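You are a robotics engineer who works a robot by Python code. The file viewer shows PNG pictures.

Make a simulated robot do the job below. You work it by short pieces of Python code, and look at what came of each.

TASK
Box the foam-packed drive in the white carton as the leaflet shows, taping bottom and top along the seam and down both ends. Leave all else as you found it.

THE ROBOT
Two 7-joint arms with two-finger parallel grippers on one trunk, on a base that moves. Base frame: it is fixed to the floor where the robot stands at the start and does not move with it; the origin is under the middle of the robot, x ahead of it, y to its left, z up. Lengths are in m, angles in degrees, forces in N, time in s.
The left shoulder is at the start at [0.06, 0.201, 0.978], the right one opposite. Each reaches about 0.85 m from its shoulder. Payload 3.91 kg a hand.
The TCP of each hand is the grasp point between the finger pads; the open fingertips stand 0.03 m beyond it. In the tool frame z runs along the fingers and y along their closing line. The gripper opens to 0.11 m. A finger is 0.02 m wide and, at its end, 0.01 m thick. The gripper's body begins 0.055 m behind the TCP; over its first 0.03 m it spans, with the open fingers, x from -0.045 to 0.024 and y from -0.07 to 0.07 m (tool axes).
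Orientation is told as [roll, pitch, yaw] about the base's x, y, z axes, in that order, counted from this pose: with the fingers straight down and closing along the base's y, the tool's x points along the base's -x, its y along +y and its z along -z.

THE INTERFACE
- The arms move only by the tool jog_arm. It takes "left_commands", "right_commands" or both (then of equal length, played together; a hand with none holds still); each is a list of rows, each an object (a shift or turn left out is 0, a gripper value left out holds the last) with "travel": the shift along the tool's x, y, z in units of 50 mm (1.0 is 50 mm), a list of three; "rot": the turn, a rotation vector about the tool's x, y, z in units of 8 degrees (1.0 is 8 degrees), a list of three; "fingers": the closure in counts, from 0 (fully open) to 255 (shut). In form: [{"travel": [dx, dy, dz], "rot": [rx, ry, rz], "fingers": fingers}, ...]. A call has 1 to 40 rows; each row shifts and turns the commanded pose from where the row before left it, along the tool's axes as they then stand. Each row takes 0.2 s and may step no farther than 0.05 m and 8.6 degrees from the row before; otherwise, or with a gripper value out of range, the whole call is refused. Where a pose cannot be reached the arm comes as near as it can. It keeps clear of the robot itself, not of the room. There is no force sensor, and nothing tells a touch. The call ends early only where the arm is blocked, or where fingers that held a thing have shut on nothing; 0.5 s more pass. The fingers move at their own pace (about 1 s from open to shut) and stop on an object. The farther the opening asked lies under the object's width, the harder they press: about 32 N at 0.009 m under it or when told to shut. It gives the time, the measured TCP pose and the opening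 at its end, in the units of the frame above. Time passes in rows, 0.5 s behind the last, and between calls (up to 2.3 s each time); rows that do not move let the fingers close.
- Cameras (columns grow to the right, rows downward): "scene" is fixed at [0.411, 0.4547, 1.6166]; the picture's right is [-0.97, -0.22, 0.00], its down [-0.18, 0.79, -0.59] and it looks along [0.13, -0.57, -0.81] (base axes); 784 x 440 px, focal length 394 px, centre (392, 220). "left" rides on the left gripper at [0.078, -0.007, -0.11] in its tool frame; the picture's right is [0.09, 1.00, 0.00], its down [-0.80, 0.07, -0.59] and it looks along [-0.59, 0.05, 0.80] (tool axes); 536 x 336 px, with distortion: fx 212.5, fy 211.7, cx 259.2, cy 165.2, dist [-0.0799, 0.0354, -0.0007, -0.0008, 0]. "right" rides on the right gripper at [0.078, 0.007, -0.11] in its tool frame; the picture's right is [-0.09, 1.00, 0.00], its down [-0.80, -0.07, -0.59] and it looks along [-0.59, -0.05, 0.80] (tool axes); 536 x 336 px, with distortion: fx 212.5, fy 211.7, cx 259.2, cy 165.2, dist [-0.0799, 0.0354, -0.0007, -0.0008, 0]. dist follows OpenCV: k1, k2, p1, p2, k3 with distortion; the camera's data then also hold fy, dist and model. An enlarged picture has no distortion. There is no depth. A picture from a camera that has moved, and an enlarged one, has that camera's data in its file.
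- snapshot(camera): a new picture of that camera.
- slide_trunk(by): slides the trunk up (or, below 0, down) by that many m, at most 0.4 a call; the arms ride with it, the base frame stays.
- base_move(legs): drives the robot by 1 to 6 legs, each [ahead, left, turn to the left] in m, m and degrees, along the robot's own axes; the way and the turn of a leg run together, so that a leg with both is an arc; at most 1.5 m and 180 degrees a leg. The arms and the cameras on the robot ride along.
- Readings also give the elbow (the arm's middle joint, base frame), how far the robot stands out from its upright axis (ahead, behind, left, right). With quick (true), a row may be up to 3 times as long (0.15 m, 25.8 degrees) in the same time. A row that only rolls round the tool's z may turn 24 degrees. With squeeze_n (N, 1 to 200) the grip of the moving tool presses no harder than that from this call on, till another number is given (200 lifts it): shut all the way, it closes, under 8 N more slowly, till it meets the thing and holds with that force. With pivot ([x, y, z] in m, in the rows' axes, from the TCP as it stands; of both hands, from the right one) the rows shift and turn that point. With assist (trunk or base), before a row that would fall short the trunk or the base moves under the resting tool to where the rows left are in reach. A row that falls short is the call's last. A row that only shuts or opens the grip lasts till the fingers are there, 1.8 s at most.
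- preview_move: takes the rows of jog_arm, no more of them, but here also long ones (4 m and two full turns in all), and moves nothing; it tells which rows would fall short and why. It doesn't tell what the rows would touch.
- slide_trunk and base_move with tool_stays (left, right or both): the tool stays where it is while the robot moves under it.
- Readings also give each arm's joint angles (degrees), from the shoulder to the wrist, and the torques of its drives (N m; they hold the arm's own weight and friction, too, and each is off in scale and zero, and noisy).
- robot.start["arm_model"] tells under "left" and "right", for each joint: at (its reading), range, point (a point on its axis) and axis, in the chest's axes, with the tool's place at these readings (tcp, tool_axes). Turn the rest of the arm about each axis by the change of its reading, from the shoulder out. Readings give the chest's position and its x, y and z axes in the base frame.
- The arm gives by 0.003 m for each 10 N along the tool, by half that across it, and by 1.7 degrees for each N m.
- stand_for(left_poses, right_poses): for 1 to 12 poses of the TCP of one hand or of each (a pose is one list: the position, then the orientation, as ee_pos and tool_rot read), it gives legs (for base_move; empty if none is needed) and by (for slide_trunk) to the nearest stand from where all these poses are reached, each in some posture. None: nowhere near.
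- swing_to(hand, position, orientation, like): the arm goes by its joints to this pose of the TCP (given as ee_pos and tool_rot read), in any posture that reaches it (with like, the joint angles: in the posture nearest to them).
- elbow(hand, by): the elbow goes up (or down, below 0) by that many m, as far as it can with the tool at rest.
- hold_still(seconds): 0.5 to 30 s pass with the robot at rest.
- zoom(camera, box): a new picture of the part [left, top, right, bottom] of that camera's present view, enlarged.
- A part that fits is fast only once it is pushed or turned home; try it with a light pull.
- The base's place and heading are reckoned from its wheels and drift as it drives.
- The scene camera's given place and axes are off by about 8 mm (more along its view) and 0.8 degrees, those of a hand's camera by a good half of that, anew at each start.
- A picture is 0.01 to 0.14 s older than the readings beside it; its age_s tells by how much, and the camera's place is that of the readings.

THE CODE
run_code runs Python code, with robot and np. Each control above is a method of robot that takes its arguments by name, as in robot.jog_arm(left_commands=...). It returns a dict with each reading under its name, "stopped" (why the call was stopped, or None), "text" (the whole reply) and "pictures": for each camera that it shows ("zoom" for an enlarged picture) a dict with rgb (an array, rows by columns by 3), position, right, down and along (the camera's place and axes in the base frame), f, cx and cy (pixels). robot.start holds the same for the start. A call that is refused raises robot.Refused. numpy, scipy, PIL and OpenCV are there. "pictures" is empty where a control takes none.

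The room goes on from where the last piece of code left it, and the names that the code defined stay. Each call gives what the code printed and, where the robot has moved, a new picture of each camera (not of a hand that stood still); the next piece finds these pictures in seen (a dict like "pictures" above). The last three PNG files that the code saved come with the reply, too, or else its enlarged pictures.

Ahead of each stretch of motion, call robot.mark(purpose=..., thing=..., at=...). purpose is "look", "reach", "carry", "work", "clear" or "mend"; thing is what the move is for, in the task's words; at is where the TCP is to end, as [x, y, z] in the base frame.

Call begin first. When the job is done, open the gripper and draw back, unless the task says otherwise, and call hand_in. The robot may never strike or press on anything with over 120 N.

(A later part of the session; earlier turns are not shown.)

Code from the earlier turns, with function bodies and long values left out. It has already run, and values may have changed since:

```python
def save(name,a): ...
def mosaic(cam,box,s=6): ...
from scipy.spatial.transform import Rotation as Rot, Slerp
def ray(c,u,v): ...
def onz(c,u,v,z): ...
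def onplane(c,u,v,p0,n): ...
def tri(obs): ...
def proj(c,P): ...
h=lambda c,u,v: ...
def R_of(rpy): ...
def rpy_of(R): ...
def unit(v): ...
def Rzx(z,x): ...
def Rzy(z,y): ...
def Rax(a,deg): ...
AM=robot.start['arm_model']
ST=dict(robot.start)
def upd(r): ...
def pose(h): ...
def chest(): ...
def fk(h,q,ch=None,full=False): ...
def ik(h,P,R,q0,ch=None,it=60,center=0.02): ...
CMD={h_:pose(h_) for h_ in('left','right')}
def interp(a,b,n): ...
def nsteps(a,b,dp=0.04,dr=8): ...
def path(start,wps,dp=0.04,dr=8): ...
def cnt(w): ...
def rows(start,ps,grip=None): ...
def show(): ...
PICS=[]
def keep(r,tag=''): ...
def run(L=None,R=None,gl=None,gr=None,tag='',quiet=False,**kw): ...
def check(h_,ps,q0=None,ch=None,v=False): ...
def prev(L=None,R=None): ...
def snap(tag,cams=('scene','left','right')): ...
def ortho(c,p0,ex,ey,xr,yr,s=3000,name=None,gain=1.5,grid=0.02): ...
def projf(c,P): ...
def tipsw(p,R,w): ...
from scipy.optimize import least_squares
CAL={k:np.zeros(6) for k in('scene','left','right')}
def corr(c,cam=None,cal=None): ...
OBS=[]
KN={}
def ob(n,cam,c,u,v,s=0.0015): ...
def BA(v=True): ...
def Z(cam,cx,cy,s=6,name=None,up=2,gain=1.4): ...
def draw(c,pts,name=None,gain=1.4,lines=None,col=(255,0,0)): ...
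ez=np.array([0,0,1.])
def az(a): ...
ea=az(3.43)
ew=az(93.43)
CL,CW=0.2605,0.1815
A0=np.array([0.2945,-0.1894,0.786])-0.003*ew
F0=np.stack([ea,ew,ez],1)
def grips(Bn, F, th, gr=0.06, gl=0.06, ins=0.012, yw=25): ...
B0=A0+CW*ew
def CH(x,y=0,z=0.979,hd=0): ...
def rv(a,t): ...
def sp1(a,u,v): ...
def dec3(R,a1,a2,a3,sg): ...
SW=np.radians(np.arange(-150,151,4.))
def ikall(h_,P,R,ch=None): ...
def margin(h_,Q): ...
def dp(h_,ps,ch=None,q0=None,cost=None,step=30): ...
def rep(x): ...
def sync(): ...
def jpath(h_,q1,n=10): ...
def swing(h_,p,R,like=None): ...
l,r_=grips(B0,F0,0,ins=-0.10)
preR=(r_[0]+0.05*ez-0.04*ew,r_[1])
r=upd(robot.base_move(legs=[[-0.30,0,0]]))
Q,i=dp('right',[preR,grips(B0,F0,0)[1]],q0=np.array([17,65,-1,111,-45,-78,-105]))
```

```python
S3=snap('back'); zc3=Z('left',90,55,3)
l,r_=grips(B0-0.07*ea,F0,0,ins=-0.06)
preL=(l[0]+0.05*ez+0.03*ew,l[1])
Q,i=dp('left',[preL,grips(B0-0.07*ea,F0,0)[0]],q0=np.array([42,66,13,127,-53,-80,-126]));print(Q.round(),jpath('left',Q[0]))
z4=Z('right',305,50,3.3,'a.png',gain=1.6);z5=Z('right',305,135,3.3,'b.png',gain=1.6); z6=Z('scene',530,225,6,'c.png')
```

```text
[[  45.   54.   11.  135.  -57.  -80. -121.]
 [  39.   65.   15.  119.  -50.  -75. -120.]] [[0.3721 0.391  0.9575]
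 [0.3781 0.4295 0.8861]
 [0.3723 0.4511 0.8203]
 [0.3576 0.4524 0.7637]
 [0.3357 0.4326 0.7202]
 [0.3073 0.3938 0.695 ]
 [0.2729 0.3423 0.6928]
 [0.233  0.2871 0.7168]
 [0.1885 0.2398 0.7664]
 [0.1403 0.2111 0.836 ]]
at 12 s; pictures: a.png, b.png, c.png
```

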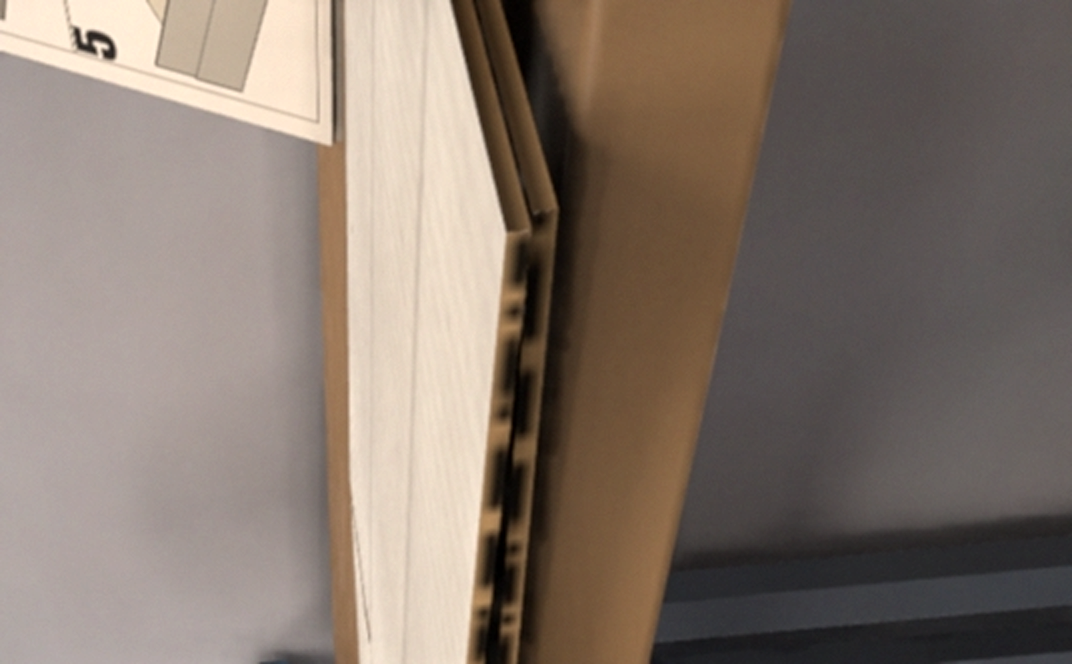

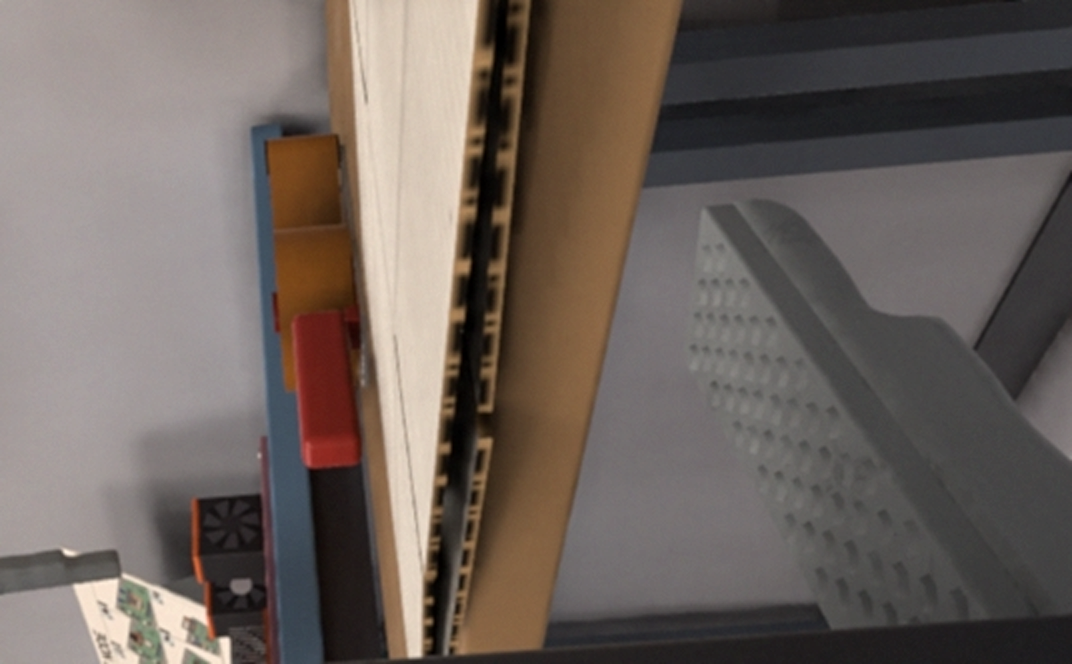

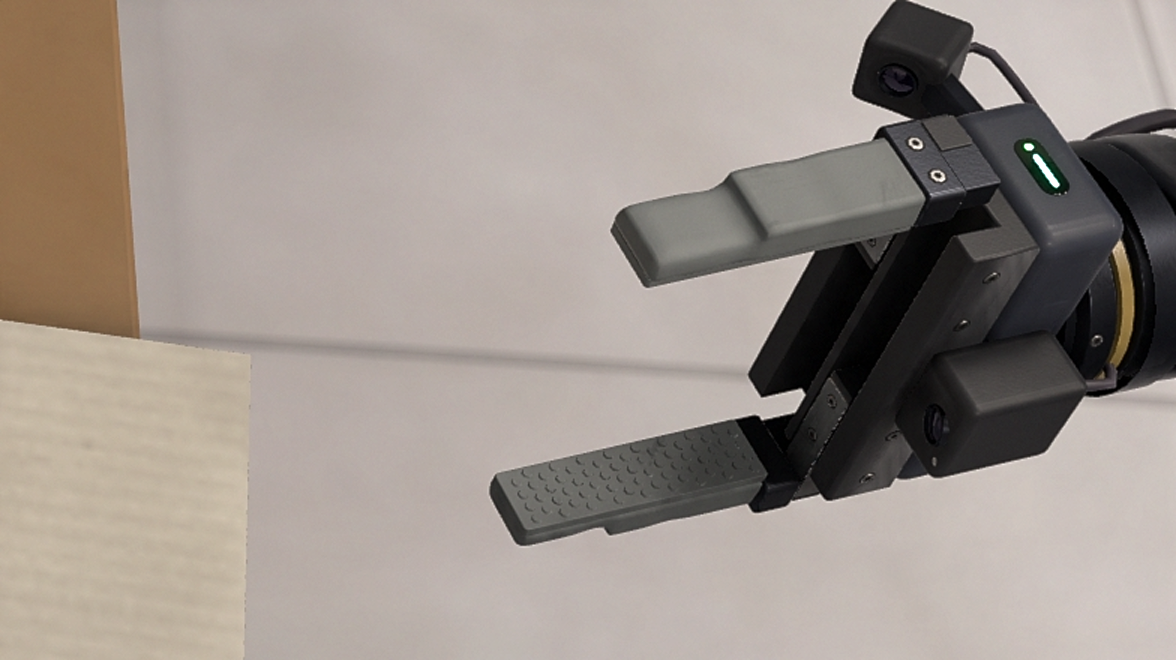

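```python
Lp=path(CMD['left'],[(preL[0]+[0.0,0.03,0.09],Rzx([0.6,-0.25,-0.75],[-0.2,1,0])),preL])
print(rep(dp('left',Lp,q0=np.array(ST['left_joint angles']))))
print(prev(Lp))
Lp2=path(CMD['left'],[([0.10,0.33,0.95],R_of([0,-20,-40]))])
x=dp('left',Lp2,q0=np.array(ST['left_joint angles']));print(rep(x)); q0=x[0][-1]
print(np.array([fk('left',q0+(Q[0]-q0)*s)[0] for s in np.linspace(0,1,8)]))
save('a.png',zc3['rgb'])
```

```text
(np.float64(15.9), array([ 53.,  58.,  76.,  10., 105.,  40.,  41.]), np.float64(18.0), array([  5.,  49.,  -8.,  42., -20.,  75.,  29.]), array([  65.,   60.,   31.,  135.,  -59.,  -63., -131.]))
every row is in reach
(np.float64(2.8), array([105.,  70.,  99.,  41., 155.,  40., 106.]), np.float64(12.0), array([  2.,  48., -19.,  44.,  -9.,  75.,  24.]), array([-23.,   4., -45., 111.,   3.,  50., -66.]))
[[0.1    0.33   0.95  ]
 [0.1265 0.3582 0.9015]
 [0.1483 0.3686 0.8562]
 [0.1637 0.3558 0.8139]
 [0.1698 0.3211 0.7811]
 [0.1665 0.2736 0.7696]
 [0.1563 0.2302 0.7884]
 [0.1403 0.2111 0.836 ]]
at 12 s; pictures: scene, a.png
```

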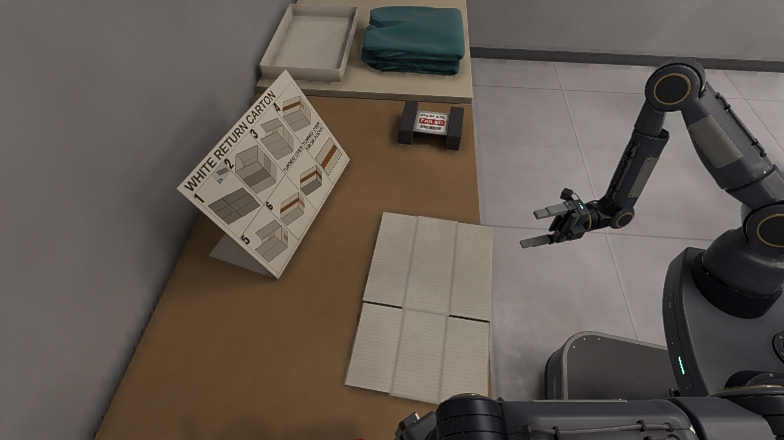

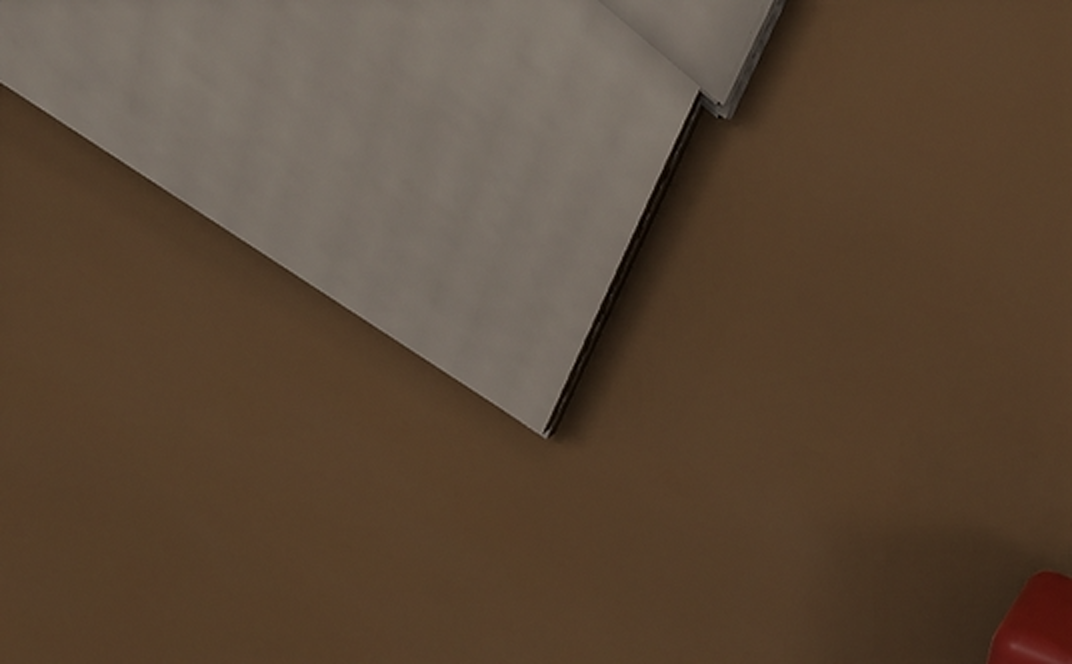

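```python
stand=[grips((B0-0.07*ea)*(1-s)+np.array([0.12,-0.13,1.09])*s,Rax(ew,90*s)@F0,90)[0] for s in np.linspace(0,1,7)]
t=prev(Lp+stand);print(len(Lp),t)
g=grips(B0,F0,0,ins=-0.042,yw=3)[1]; g=(np.r_[g[0][:2],0.797],g[1])
Rp=interp(CMD['right'],g,len(Lp))
print(prev(Lp,Rp))
if 'every row' in t:
    robot.mark(purpose='reach',thing='white carton',at=list(map(float,g[0])))
    run(Lp,Rp,gl={5:0.05},gr={2:0.04})
```

```text
24 every row is in reach
every row is in reach
left [0.1405 0.214  0.8345] [90.0, 0.1, -111.4] w 0.0503 err [ 0.0002  0.0029 -0.0015] [ 0.09 -0.04  0.17]
   q [86.5, 78.2, 53.5, 135.2, -56.1, -38.3, -150.9] tau [-1.71, -8.94, 4.45, 3.49, -0.64, -0.61, -0.06]
right [ 0.249  -0.1362  0.7972] [-89.7, 0.3, 96.5] w 0.0396 err [-0.0002 -0.0012  0.0002] [-0.33  0.26  0.07]
   q [14.7, 68.5, 10.2, 118.2, -16.1, -91.3, -121.0] tau [-4.02, -13.16, 2.41, 0.37, -0.4, -1.42, 0.02]
t 17.4 base [-0.2969, -0.0012, 0.5] chest [-0.2947, -0.0002, 0.9766] stopped None
at 17 s; pictures: scene, right, left
```

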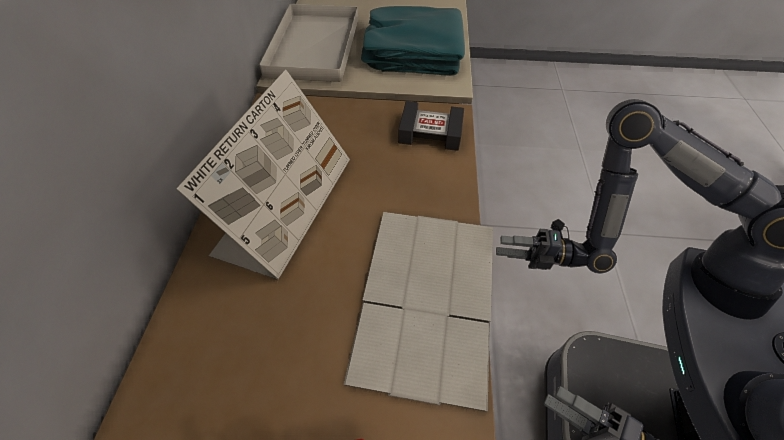

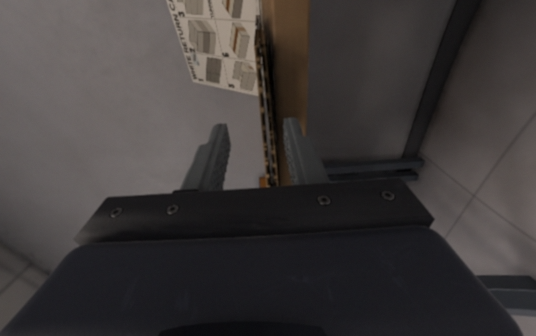

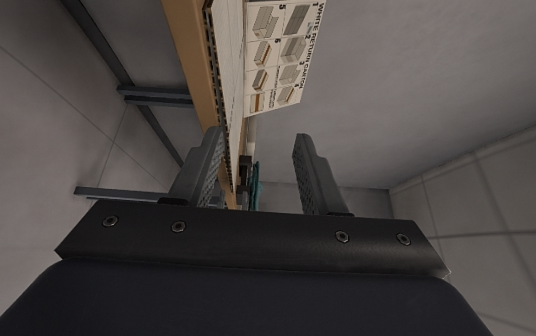

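```python
S4=snap('lip0')
z7=Z('scene',510,250,6,'a.png');z8=Z('right',272,85,2.6,'b.png');z9=Z('scene',545,400,6,'c.png')
print({k:projf(z7,v)[0].round() for k,v in tipsw(*pose('right'),0.0396).items()})
print({k:projf(z8,v)[0].round() for k,v in tipsw(*pose('right'),0.0396).items()})
print({k:projf(z9,v)[0].round() for k,v in tipsw(*pose('left'),0.0503).items()})
```

```text
{'pm': array([490., 224.]), 'mm': array([493., 286.]), 'pp': array([459., 303.]), 'mp': array([462., 363.])}
{'pm': array([311., 517.]), 'mm': array([333., 635.]), 'pp': array([582., 496.]), 'mp': array([584., 617.])}
{'pm': array([568., 354.]), 'mm': array([603., 271.]), 'pp': array([647., 297.]), 'mp': array([683., 210.])}
at 17 s; pictures: a.png, b.png, c.png
```

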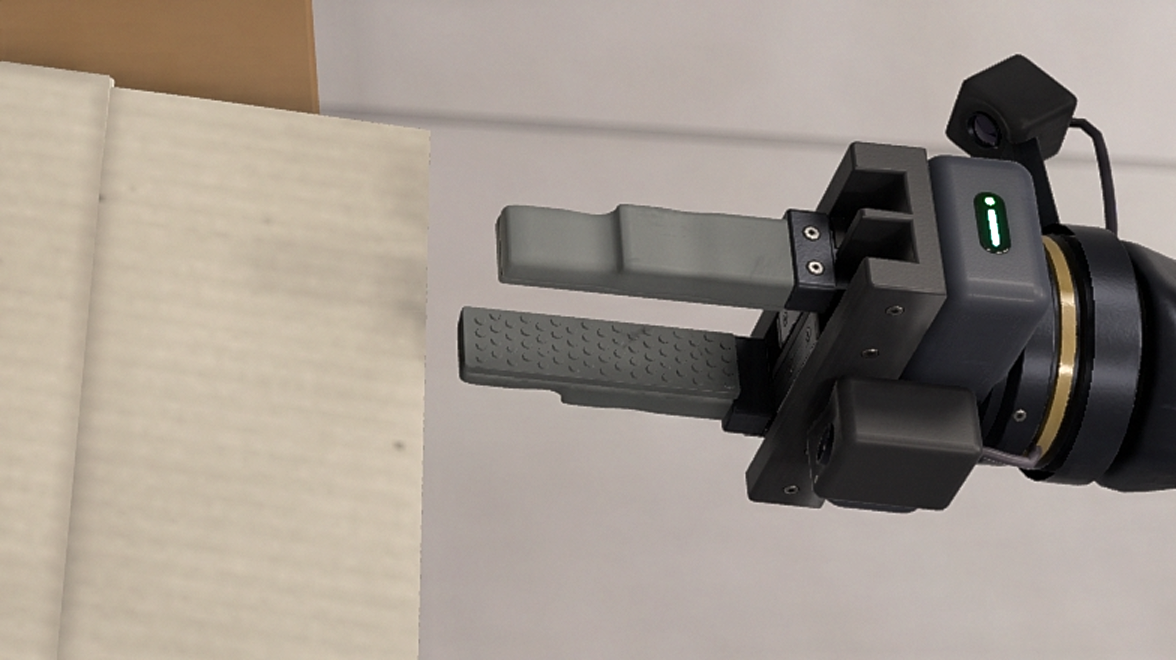

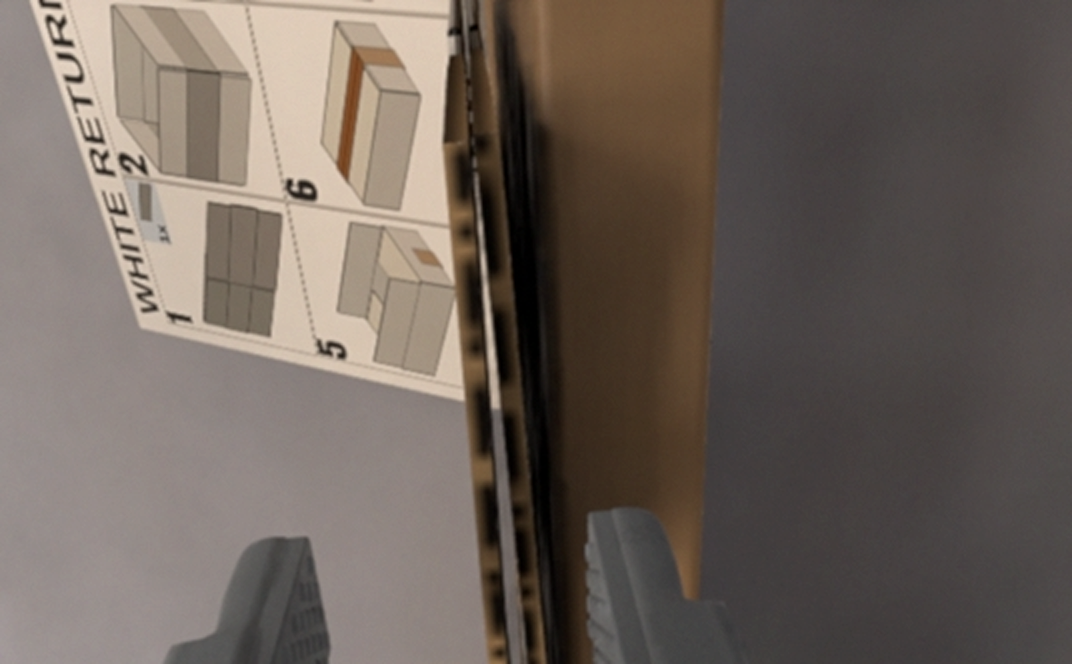

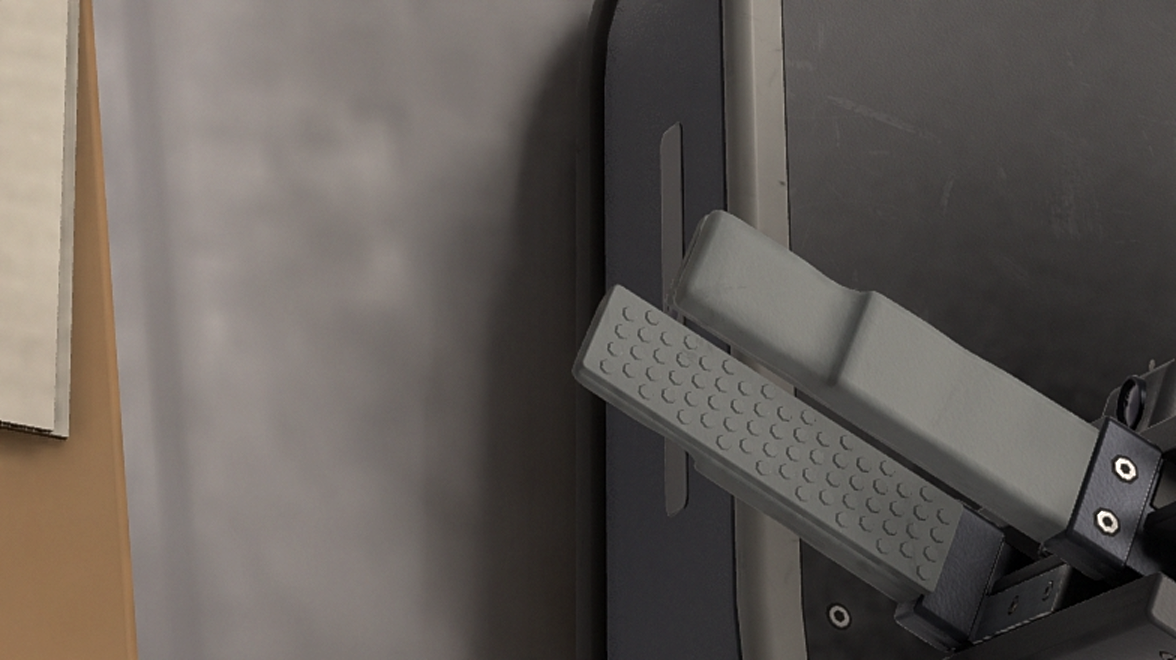

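```python
OBS=[o+(0,) for o in OBS]; KN={k:(v,0) for k,v in KN.items()}; EP=[np.zeros(3),np.zeros(3)]
def ob(n,c,u,v,s=0.002,ep=None):
    OBS.append((n,c['cam'],c['raw'],u,v,s,0 if c['cam']=='scene' else (len(EP)-1 if ep is None else ep)))
_kn=[0]
def obk(P,c,u,v,s=0.0015):
    _kn[0]+=1;n='k%d'%_kn[0];KN[n]=(np.array(P),len(EP)-1);ob(n,c,u,v,s)
PC=np.array([0.4,0,0])
def Tep(e): R=rv(ez,e[2]); return R,PC-R@PC+np.array([e[0],e[1],0])
_corr=corr
def corr(c,cam=None):
    cam=cam or c['cam'];d=_corr(c,cam);d['cam']=cam
    if cam=='scene':
        R,t=Tep(EP[-1]);d['position']=R.T@(d['position']-t)
        for k in('right','down','along'):d[k]=R.T@d[k]
    return d
def re(c):
    d=corr(dict(c['raw'],rgb=c['rgb']));d['raw']=c['raw'];return d
def w2c(P): R,t=Tep(EP[-1]);return (np.array(P)-t)@R
def c2w(P): R,t=Tep(EP[-1]);return np.array(P)@R.T+t
def BA(v=True):
    names=sorted({o[0] for o in OBS}-set(KN)); X0=[tri([(_corr(o[2],o[1]),o[3],o[4]) for o in OBS if o[0]==n])[0] for n in names]
    loc=[];ne=len(EP)-1;n0=18+3*ne
    for n,cam,c,u,v_,s,e in OBS:
        o,d=ray(c,u,v_);Rc=np.array([c['right'],c['down'],c['along']]).T;loc.append((o,Rc,np.linalg.solve(Rc,d)))
    sg=np.r_[[.005,.005,.01],[.009]*3,[.003]*3,[.005]*3,[.003]*3,[.005]*3]
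    def res(x):
        cal=dict(scene=x[:6],left=x[6:12],right=x[12:18]);RR={k:Rot.from_rotvec(cal[k][3:]).as_matrix() for k in cal}
        E=np.vstack([np.zeros(3),x[18:n0].reshape(-1,3)]);T=[Tep(e) for e in E]
        P=dict(zip(names,x[n0:].reshape(-1,3)));P.update({k:T[e][0]@p+T[e][1] for k,(p,e) in KN.items()});out=[x[:18]/sg,(np.diff(E,axis=0)/[.005,.005,.008]).ravel()]
        for (n,cam,c,u,v_,s,e),(o,Rc,d) in zip(OBS,loc):
            w=T[e][0].T@(P[n]-T[e][1])-o-Rc@cal[cam][:3]; L_=np.linalg.norm(w); out.append((w/L_-Rc@RR[cam]@d)/max(s,0.0006/L_))
        return np.concatenate(out)
    sol=least_squares(res,np.r_[CAL['scene'],CAL['left'],CAL['right'],np.ravel(EP[1:]),np.ravel(X0)],loss='soft_l1',f_scale=2,x_scale=0.01)
    x=sol.x;CAL.update(scene=x[:6],left=x[6:12],right=x[12:18]);EP[1:]=list(x[18:n0].reshape(-1,3))
    P={k:w2c(p) for k,p in zip(names,x[n0:].reshape(-1,3))}
    if v:
        for k in CAL: print(k,CAL[k][:3],np.degrees(CAL[k][3:]))
        print(EP[-1]);print([(o[0],o[1][0],round(float(e),1)) for o,e in zip(OBS,np.linalg.norm(sol.fun[n0:].reshape(-1,3),axis=1)) if e>1.3])
    return P
def stp(i,h_): s=PICS[i]['st'];return np.array(s[h_+'_ee_pos']),R_of(s[h_+'_tool_rot'])
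t3=tipsw(*stp(3,'right'),0.11)
for k,uv in dict(pm=(611,232),mm=(646,288),pp=(494,473),mp=(526,529)).items(): obk(t3[k],z6,*uv,0.002)
t4=tipsw(*pose('right'),0.0396)
for k,uv in dict(pm=(495,225),mm=(498,284),pp=(463,307),mp=(466,366)).items(): obk(t4[k],z7,*uv,0.002)
t5=tipsw(*pose('left'),0.0503)
for k,uv in dict(pm=(581,363),mm=(616,283)).items(): obk(t5[k],z9,*uv)
ob('nr',z4,506,233);ob('nr',z8,443,143)
ob('fl',zc3,543,432)
ob('lfc',z4,333,145);zlf=Z('scene',270,265,6,'a.png')
OBS.pop()
PT=BA()
for k,v in PT.items(): print(k,v)
z7=re(z7);z8=re(z8)
zt=PT['s1'][2]
for uv in((427,300),(425,360)): print('edge',onz(z7,*uv,zt),onz(z7,*uv,zt)@ea)
for uv in((463,307),(466,366)): print('tip',onz(z7,*uv,0.7774),onz(z7,*uv,0.7774)@ea)
print(t4['pp']@ea,t4['mp']@ea)
for uv in((474,520),(498,520),(508,520),(528,520),(560,400),(588,512)): print(onplane(z8,*uv,PT['s1'],ea))
```

```text
scene [-0.0007 -0.0039  0.0184] [ 0.8983  0.0656 -0.5513]
left [ 0.0003 -0.0054  0.0072] [ 0.1012 -0.4182 -0.2729]
right [0.0016 0.0051 0.0013] [0.0607 0.2363 0.0241]
[-0.0013 -0.0016  0.0008]
[('rightmp', 'r', 1.4)]
cr [ 0.3846 -0.1845  0.7927]
fl [0.5483 0.2624 0.785 ]
hub [0.645  0.4553 0.8358]
nl [0.2737 0.245  0.7867]
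nr [ 0.2953 -0.1868  0.7931]
pc [0.571  0.4397 0.7812]
pc2 [0.5923 0.3886 0.7818]
s1 [ 0.2952 -0.0812  0.7939]
s2 [0.3356 0.1724 0.7887]
s3 [0.4001 0.1023 0.7913]
s4 [ 0.3833 -0.1424  0.7934]
s5 [0.4664 0.2013 0.7893]
s6 [0.4996 0.1699 0.7908]
sn [0.2803 0.0654 0.7923]
sn2 [0.2839 0.072  0.7921]
sni [0.3699 0.0717 0.7912]
edge [ 0.2926 -0.1291  0.7939] 0.2843274899670742
edge [ 0.2915 -0.1095  0.7939] 0.2844673688781421
tip [ 0.2801 -0.1407  0.7774] 0.27117370646906125
tip [ 0.2778 -0.1214  0.7774] 0.27008146005955597
0.27079939549903015 0.269728290721317
[ 0.2981 -0.1296  0.7935]
[ 0.298  -0.1293  0.7895]
[ 0.298  -0.1291  0.7878]
[ 0.298  -0.1288  0.7845]
[ 0.2992 -0.1488  0.7787]
[ 0.2981 -0.1295  0.7745]
at 17 s; pictures: a.png
```

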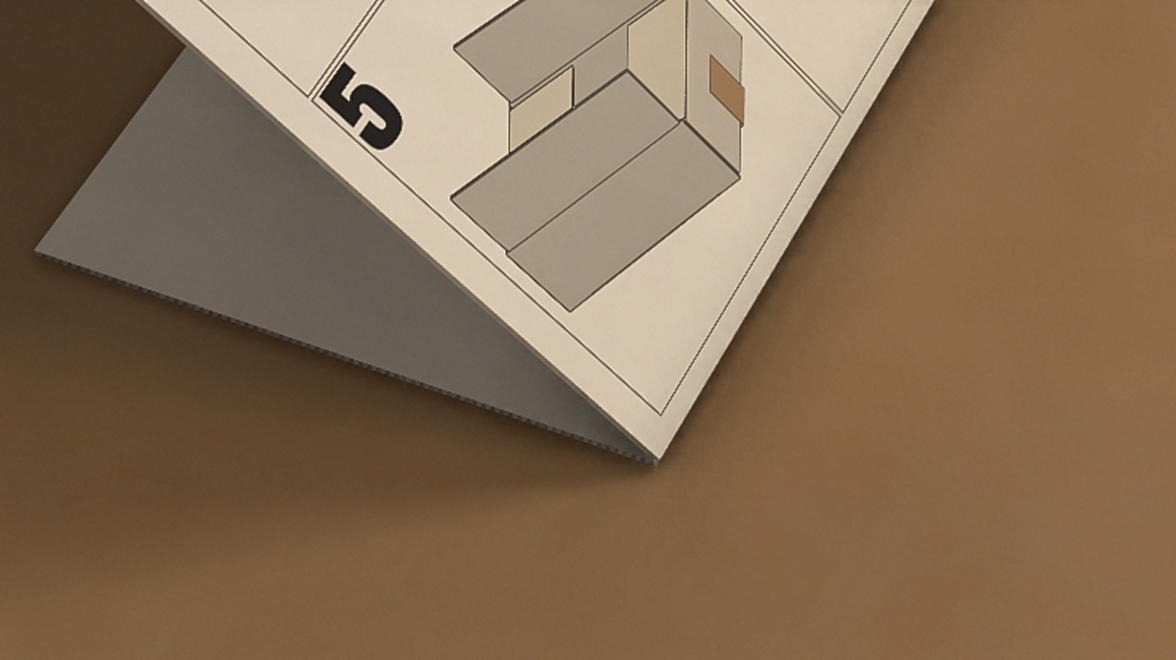

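```python
ob('lfc',z4,333,145);ob('lfc',zlf,659,459)
p,R=CMD['right']
robot.mark(purpose='work',thing='white carton',at=list(map(float,p+0.0154*ea+0.027*ez)))
run(R=path(CMD['right'],[(p+0.0154*ea+0.002*ez,None,0.008),(p+0.0154*ea+0.027*ez,None,0.005)]))
z7=Z('scene',500,250,6,'a.png');z8=Z('right',272,120,2.6,'b.png')
```

```text
left [0.1406 0.2137 0.8345] [90.0, 0.1, -111.5] w 0.0503 err [ 0.0003  0.0026 -0.0015] [ 0.09 -0.04  0.07]
   q [86.5, 78.2, 53.5, 135.2, -56.0, -38.3, -150.9] tau [-1.32, -9.39, 4.71, 3.68, -0.52, -0.56, -0.02]
right [ 0.2658 -0.1339  0.8243] [-89.7, 0.2, 96.5] w 0.0397 err [0.0013 0.0002 0.0003] [-0.23  0.28  0.07]
   q [13.1, 63.6, 11.7, 118.2, -13.0, -86.6, -120.7] tau [-4.1, -13.7, 2.43, -0.26, -0.41, -1.52, 0.03]
t 19.2 base [-0.2969, -0.0012, 0.5] chest [-0.2946, -0.0002, 0.9766] stopped None
at 19 s; pictures: scene, right, a.png, b.png
```

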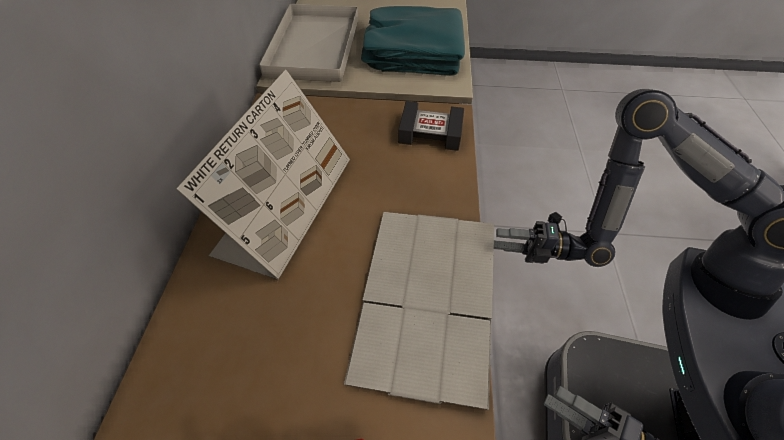

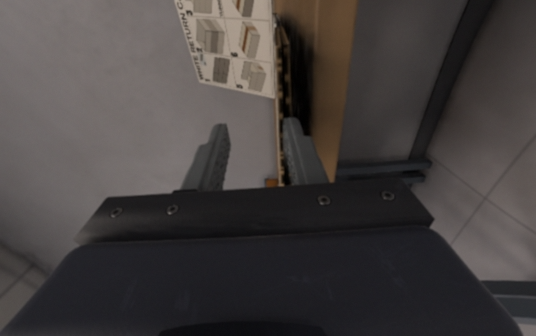

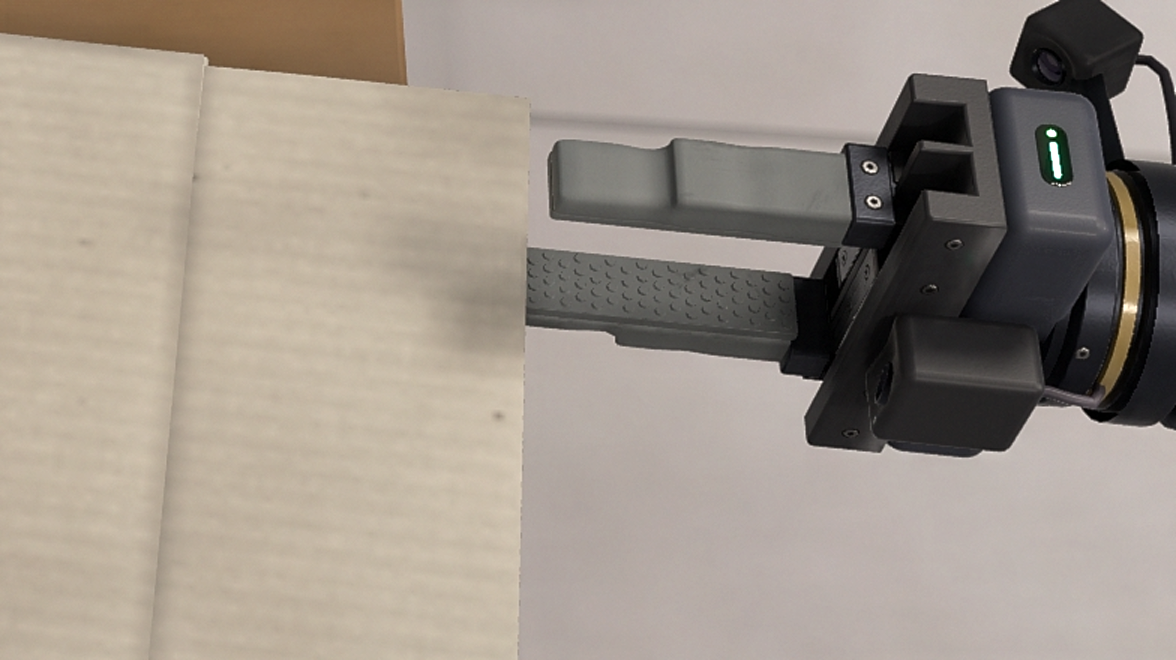

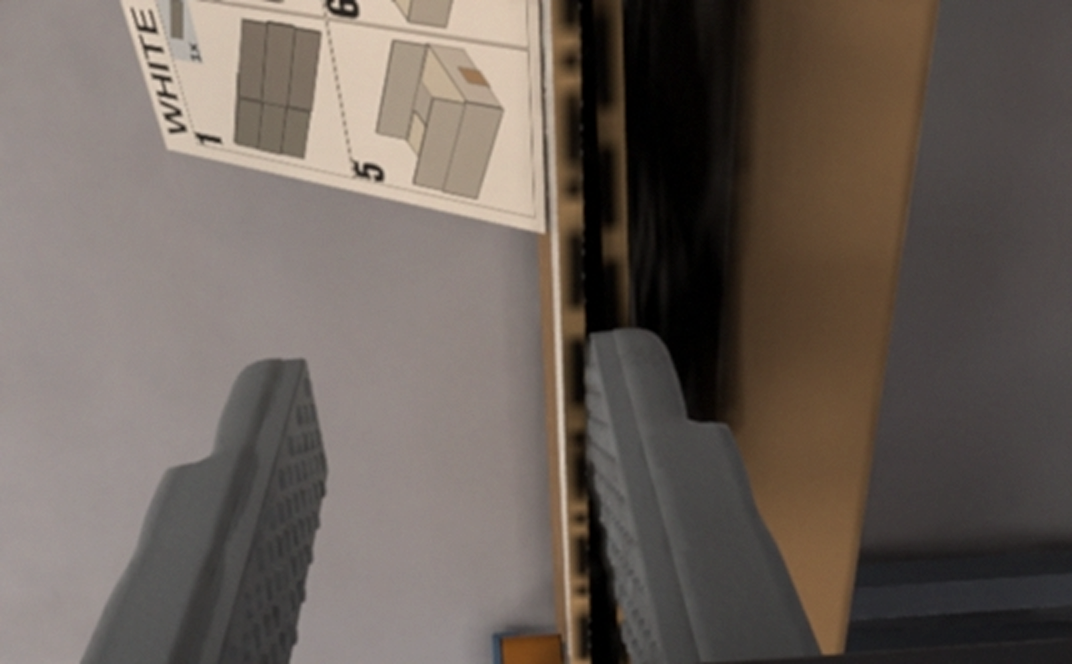

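```python
def rot90(c,k,name,gain=1.4): save(name,np.clip(np.rot90(c['rgb'],k)*float(gain),0,255).astype(np.uint8))
z9=Z('left',225,160,3.5);rot90(z9,1,'a.png',1.7)
z10=Z('left',220,60,2.6);rot90(z10,1,'b.png',1.7)
z11=Z('right',290,45,4);rot90(z11,-1,'c.png',1.7)
```

```text
at 19 s; pictures: a.png, b.png, c.png
```

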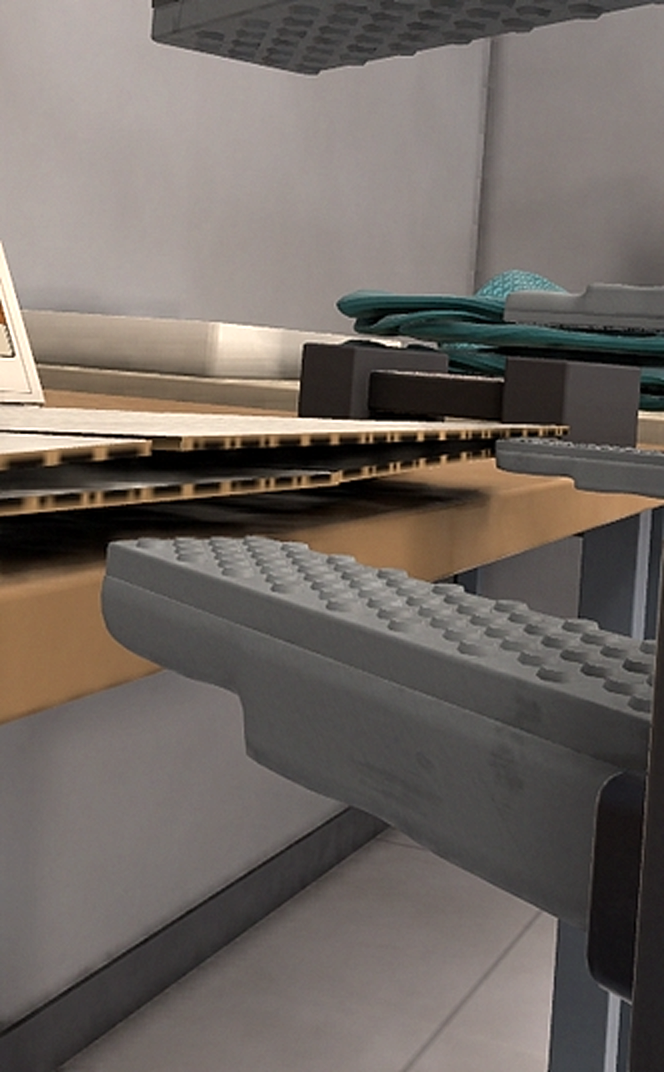

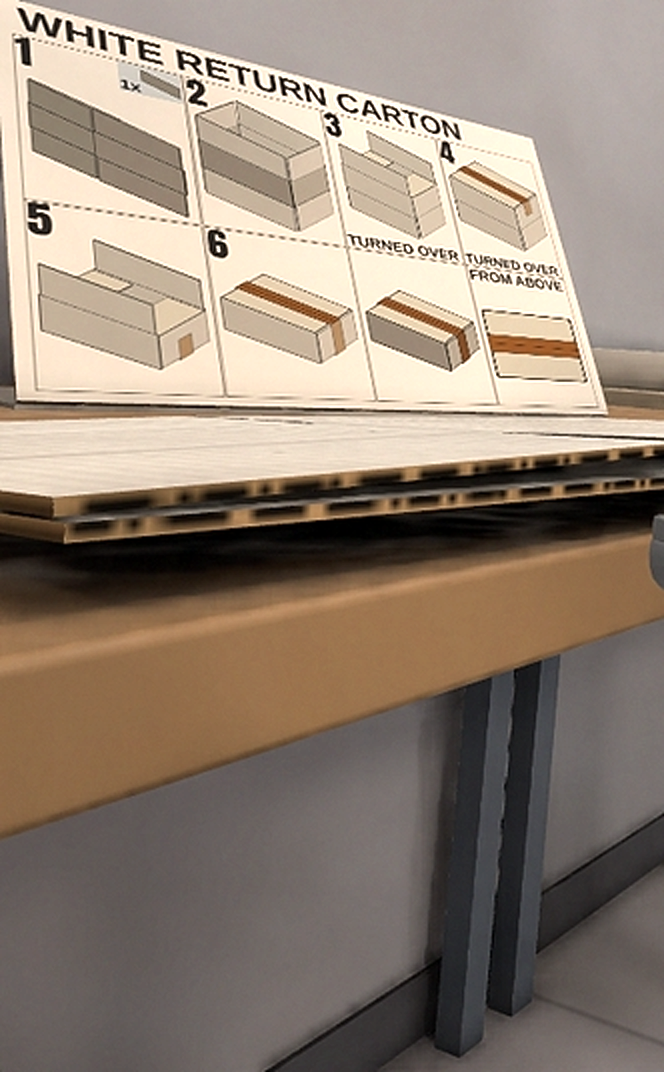

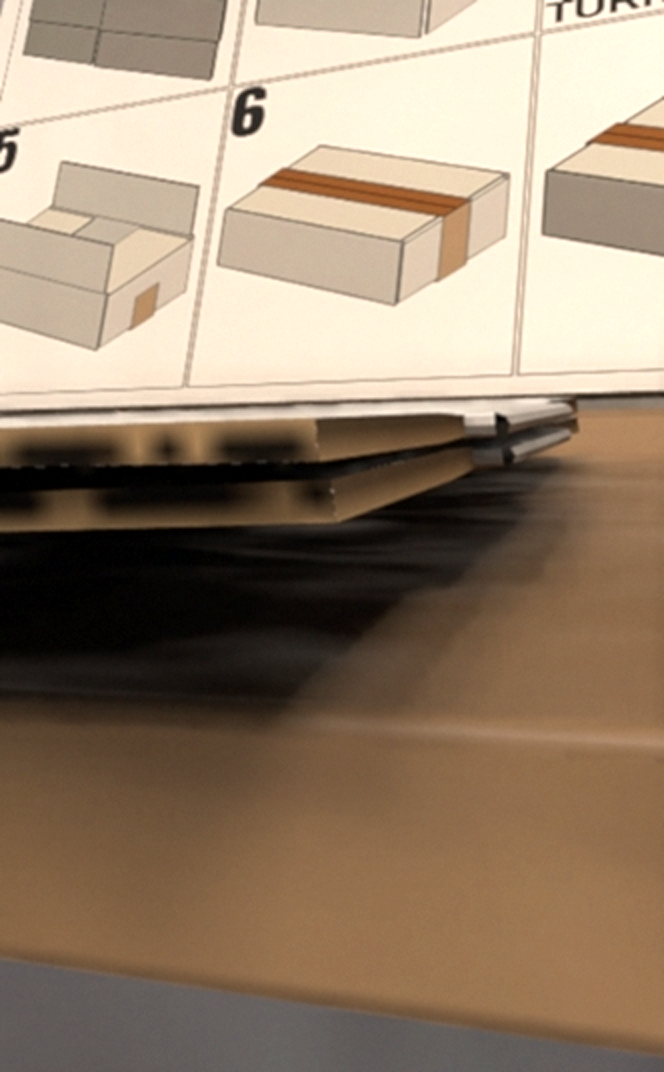

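```python
p,R=CMD['right']
robot.mark(purpose='work',thing='white carton',at=list(map(float,p-0.016*ez)))
Rp=[(p-d*ez,R) for d in(0,0.004,0.006,0.010,0.012,0.016,0.016,0.016)]
run(R=Rp,gr={0:0.028,2:0.016,4:0})
z7=Z('scene',500,250,6,'a.png');z8=Z('right',262,120,2.6,'b.png')
```

```text
left [0.1406 0.2137 0.8345] [90.0, 0.1, -111.5] w 0.0503 err [ 0.0003  0.0026 -0.0015] [ 0.09 -0.04  0.07]
   q [86.5, 78.2, 53.5, 135.2, -56.0, -38.3, -150.9] tau [-1.43, -9.33, 4.63, 3.8, -0.54, -0.51, -0.02]
right [ 0.2635 -0.134   0.808 ] [-90.0, 0.1, 96.5] w 0.0024 err [-0.001   0.0001  0.    ] [-0.1  -0.01  0.07]
   q [13.4, 66.6, 10.6, 116.6, -14.4, -88.3, -120.2] tau [-4.22, -13.81, 2.58, -0.24, -0.43, -1.44, -0.02]
t 21.4 base [-0.2969, -0.0012, 0.5] chest [-0.2946, -0.0002, 0.9766] stopped None
at 21 s; pictures: scene, right, a.png, b.png
```

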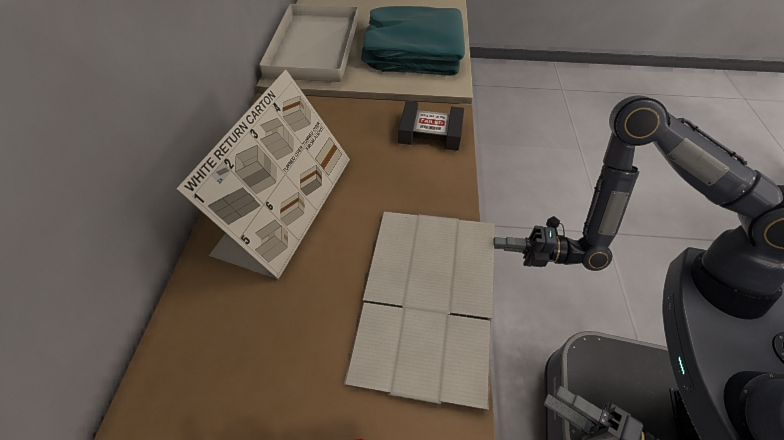

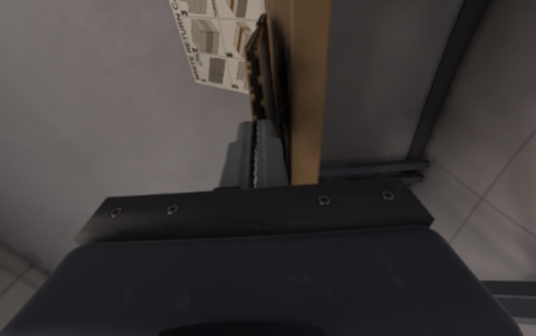

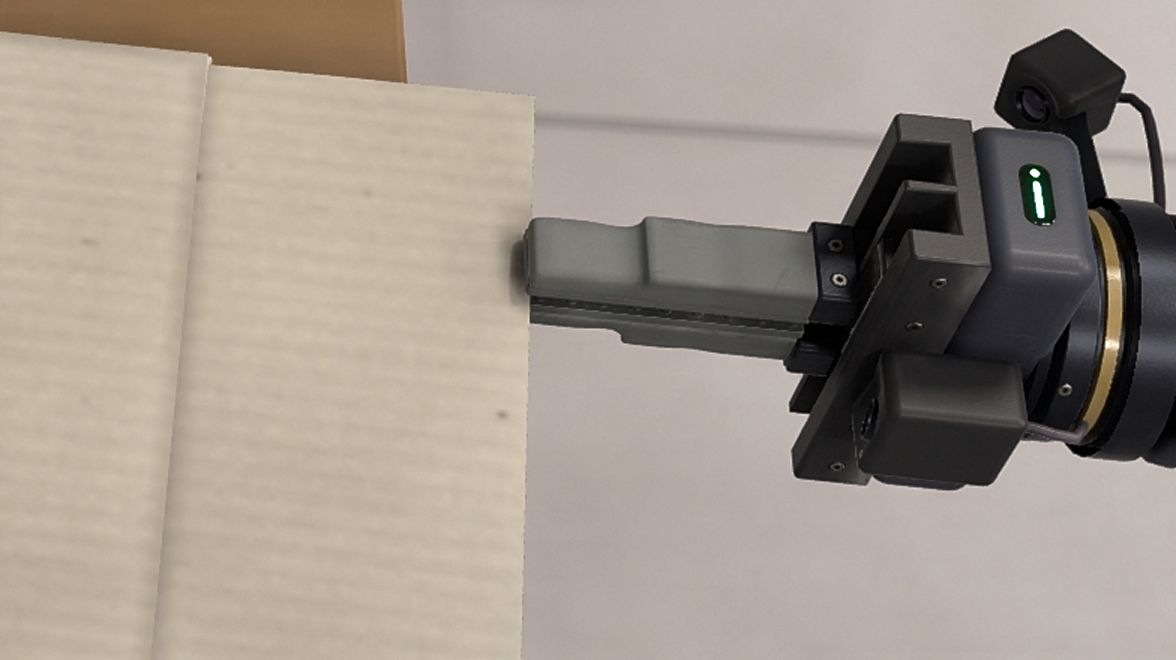

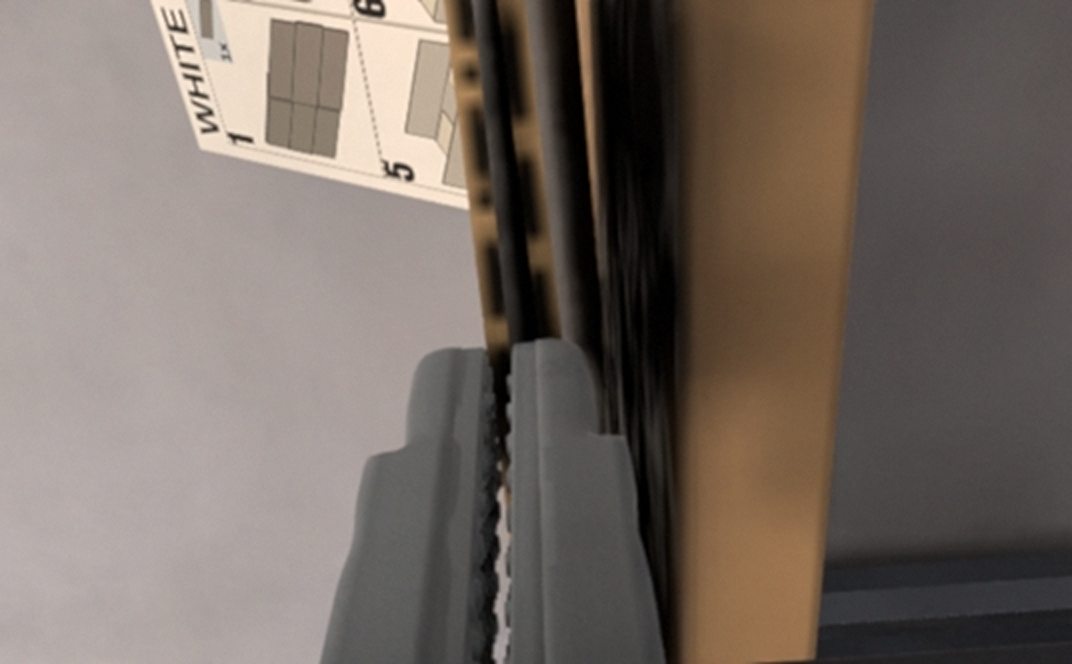

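```python
z12=Z('scene',492,320,6)
gL=grips(B0,F0,0,gl=0.15,ins=-0.042,yw=7)[0]; gL=(np.r_[gL[0][:2],0.806-0.035],gL[1])
for uv in((20,505),(100,490),(330,473)): print(onplane(z9,*uv,A0,ea))
Lp=path(CMD['left'],[gL],dp=0.025);print(gL[0],prev(Lp))
robot.mark(purpose='reach',thing='white carton',at=list(map(float,gL[0])))
run(L=Lp,gl={0:0.07})
z12=Z('scene',500,330,6,'a.png');z13=Z('left',300,110,2.6);rot90(z13,1,'b.png',1.6)
```

```text
[ 0.2923 -0.152   0.5855]
[ 0.2911 -0.1329  0.6199]
[ 0.2894 -0.1046  0.704 ]
[0.2353 0.0966 0.771 ] every row is in reach
left [0.2333 0.0974 0.7696] [90.3, -0.1, -93.8] w 0.0701 err [-0.002   0.0008 -0.0014] [-0.12 -0.29 -0.23]
   q [39.6, 92.6, 39.6, 115.4, -32.8, -85.7, -157.3] tau [-4.19, -10.44, 5.93, 3.07, -0.86, -0.36, -0.03]
right [ 0.2635 -0.1344  0.8081] [-90.0, 0.2, 96.5] w 0.0024 err [-0.001  -0.0003  0.0001] [-0.2  -0.02  0.07]
   q [13.4, 66.5, 10.6, 116.8, -14.4, -88.3, -120.2] tau [-4.12, -13.42, 2.54, -0.37, -0.35, -1.73, -0.01]
t 23.3 base [-0.2969, -0.0012, 0.5] chest [-0.294, 0.0008, 0.9775] stopped None
at 23 s; pictures: scene, left, a.png, b.png
```

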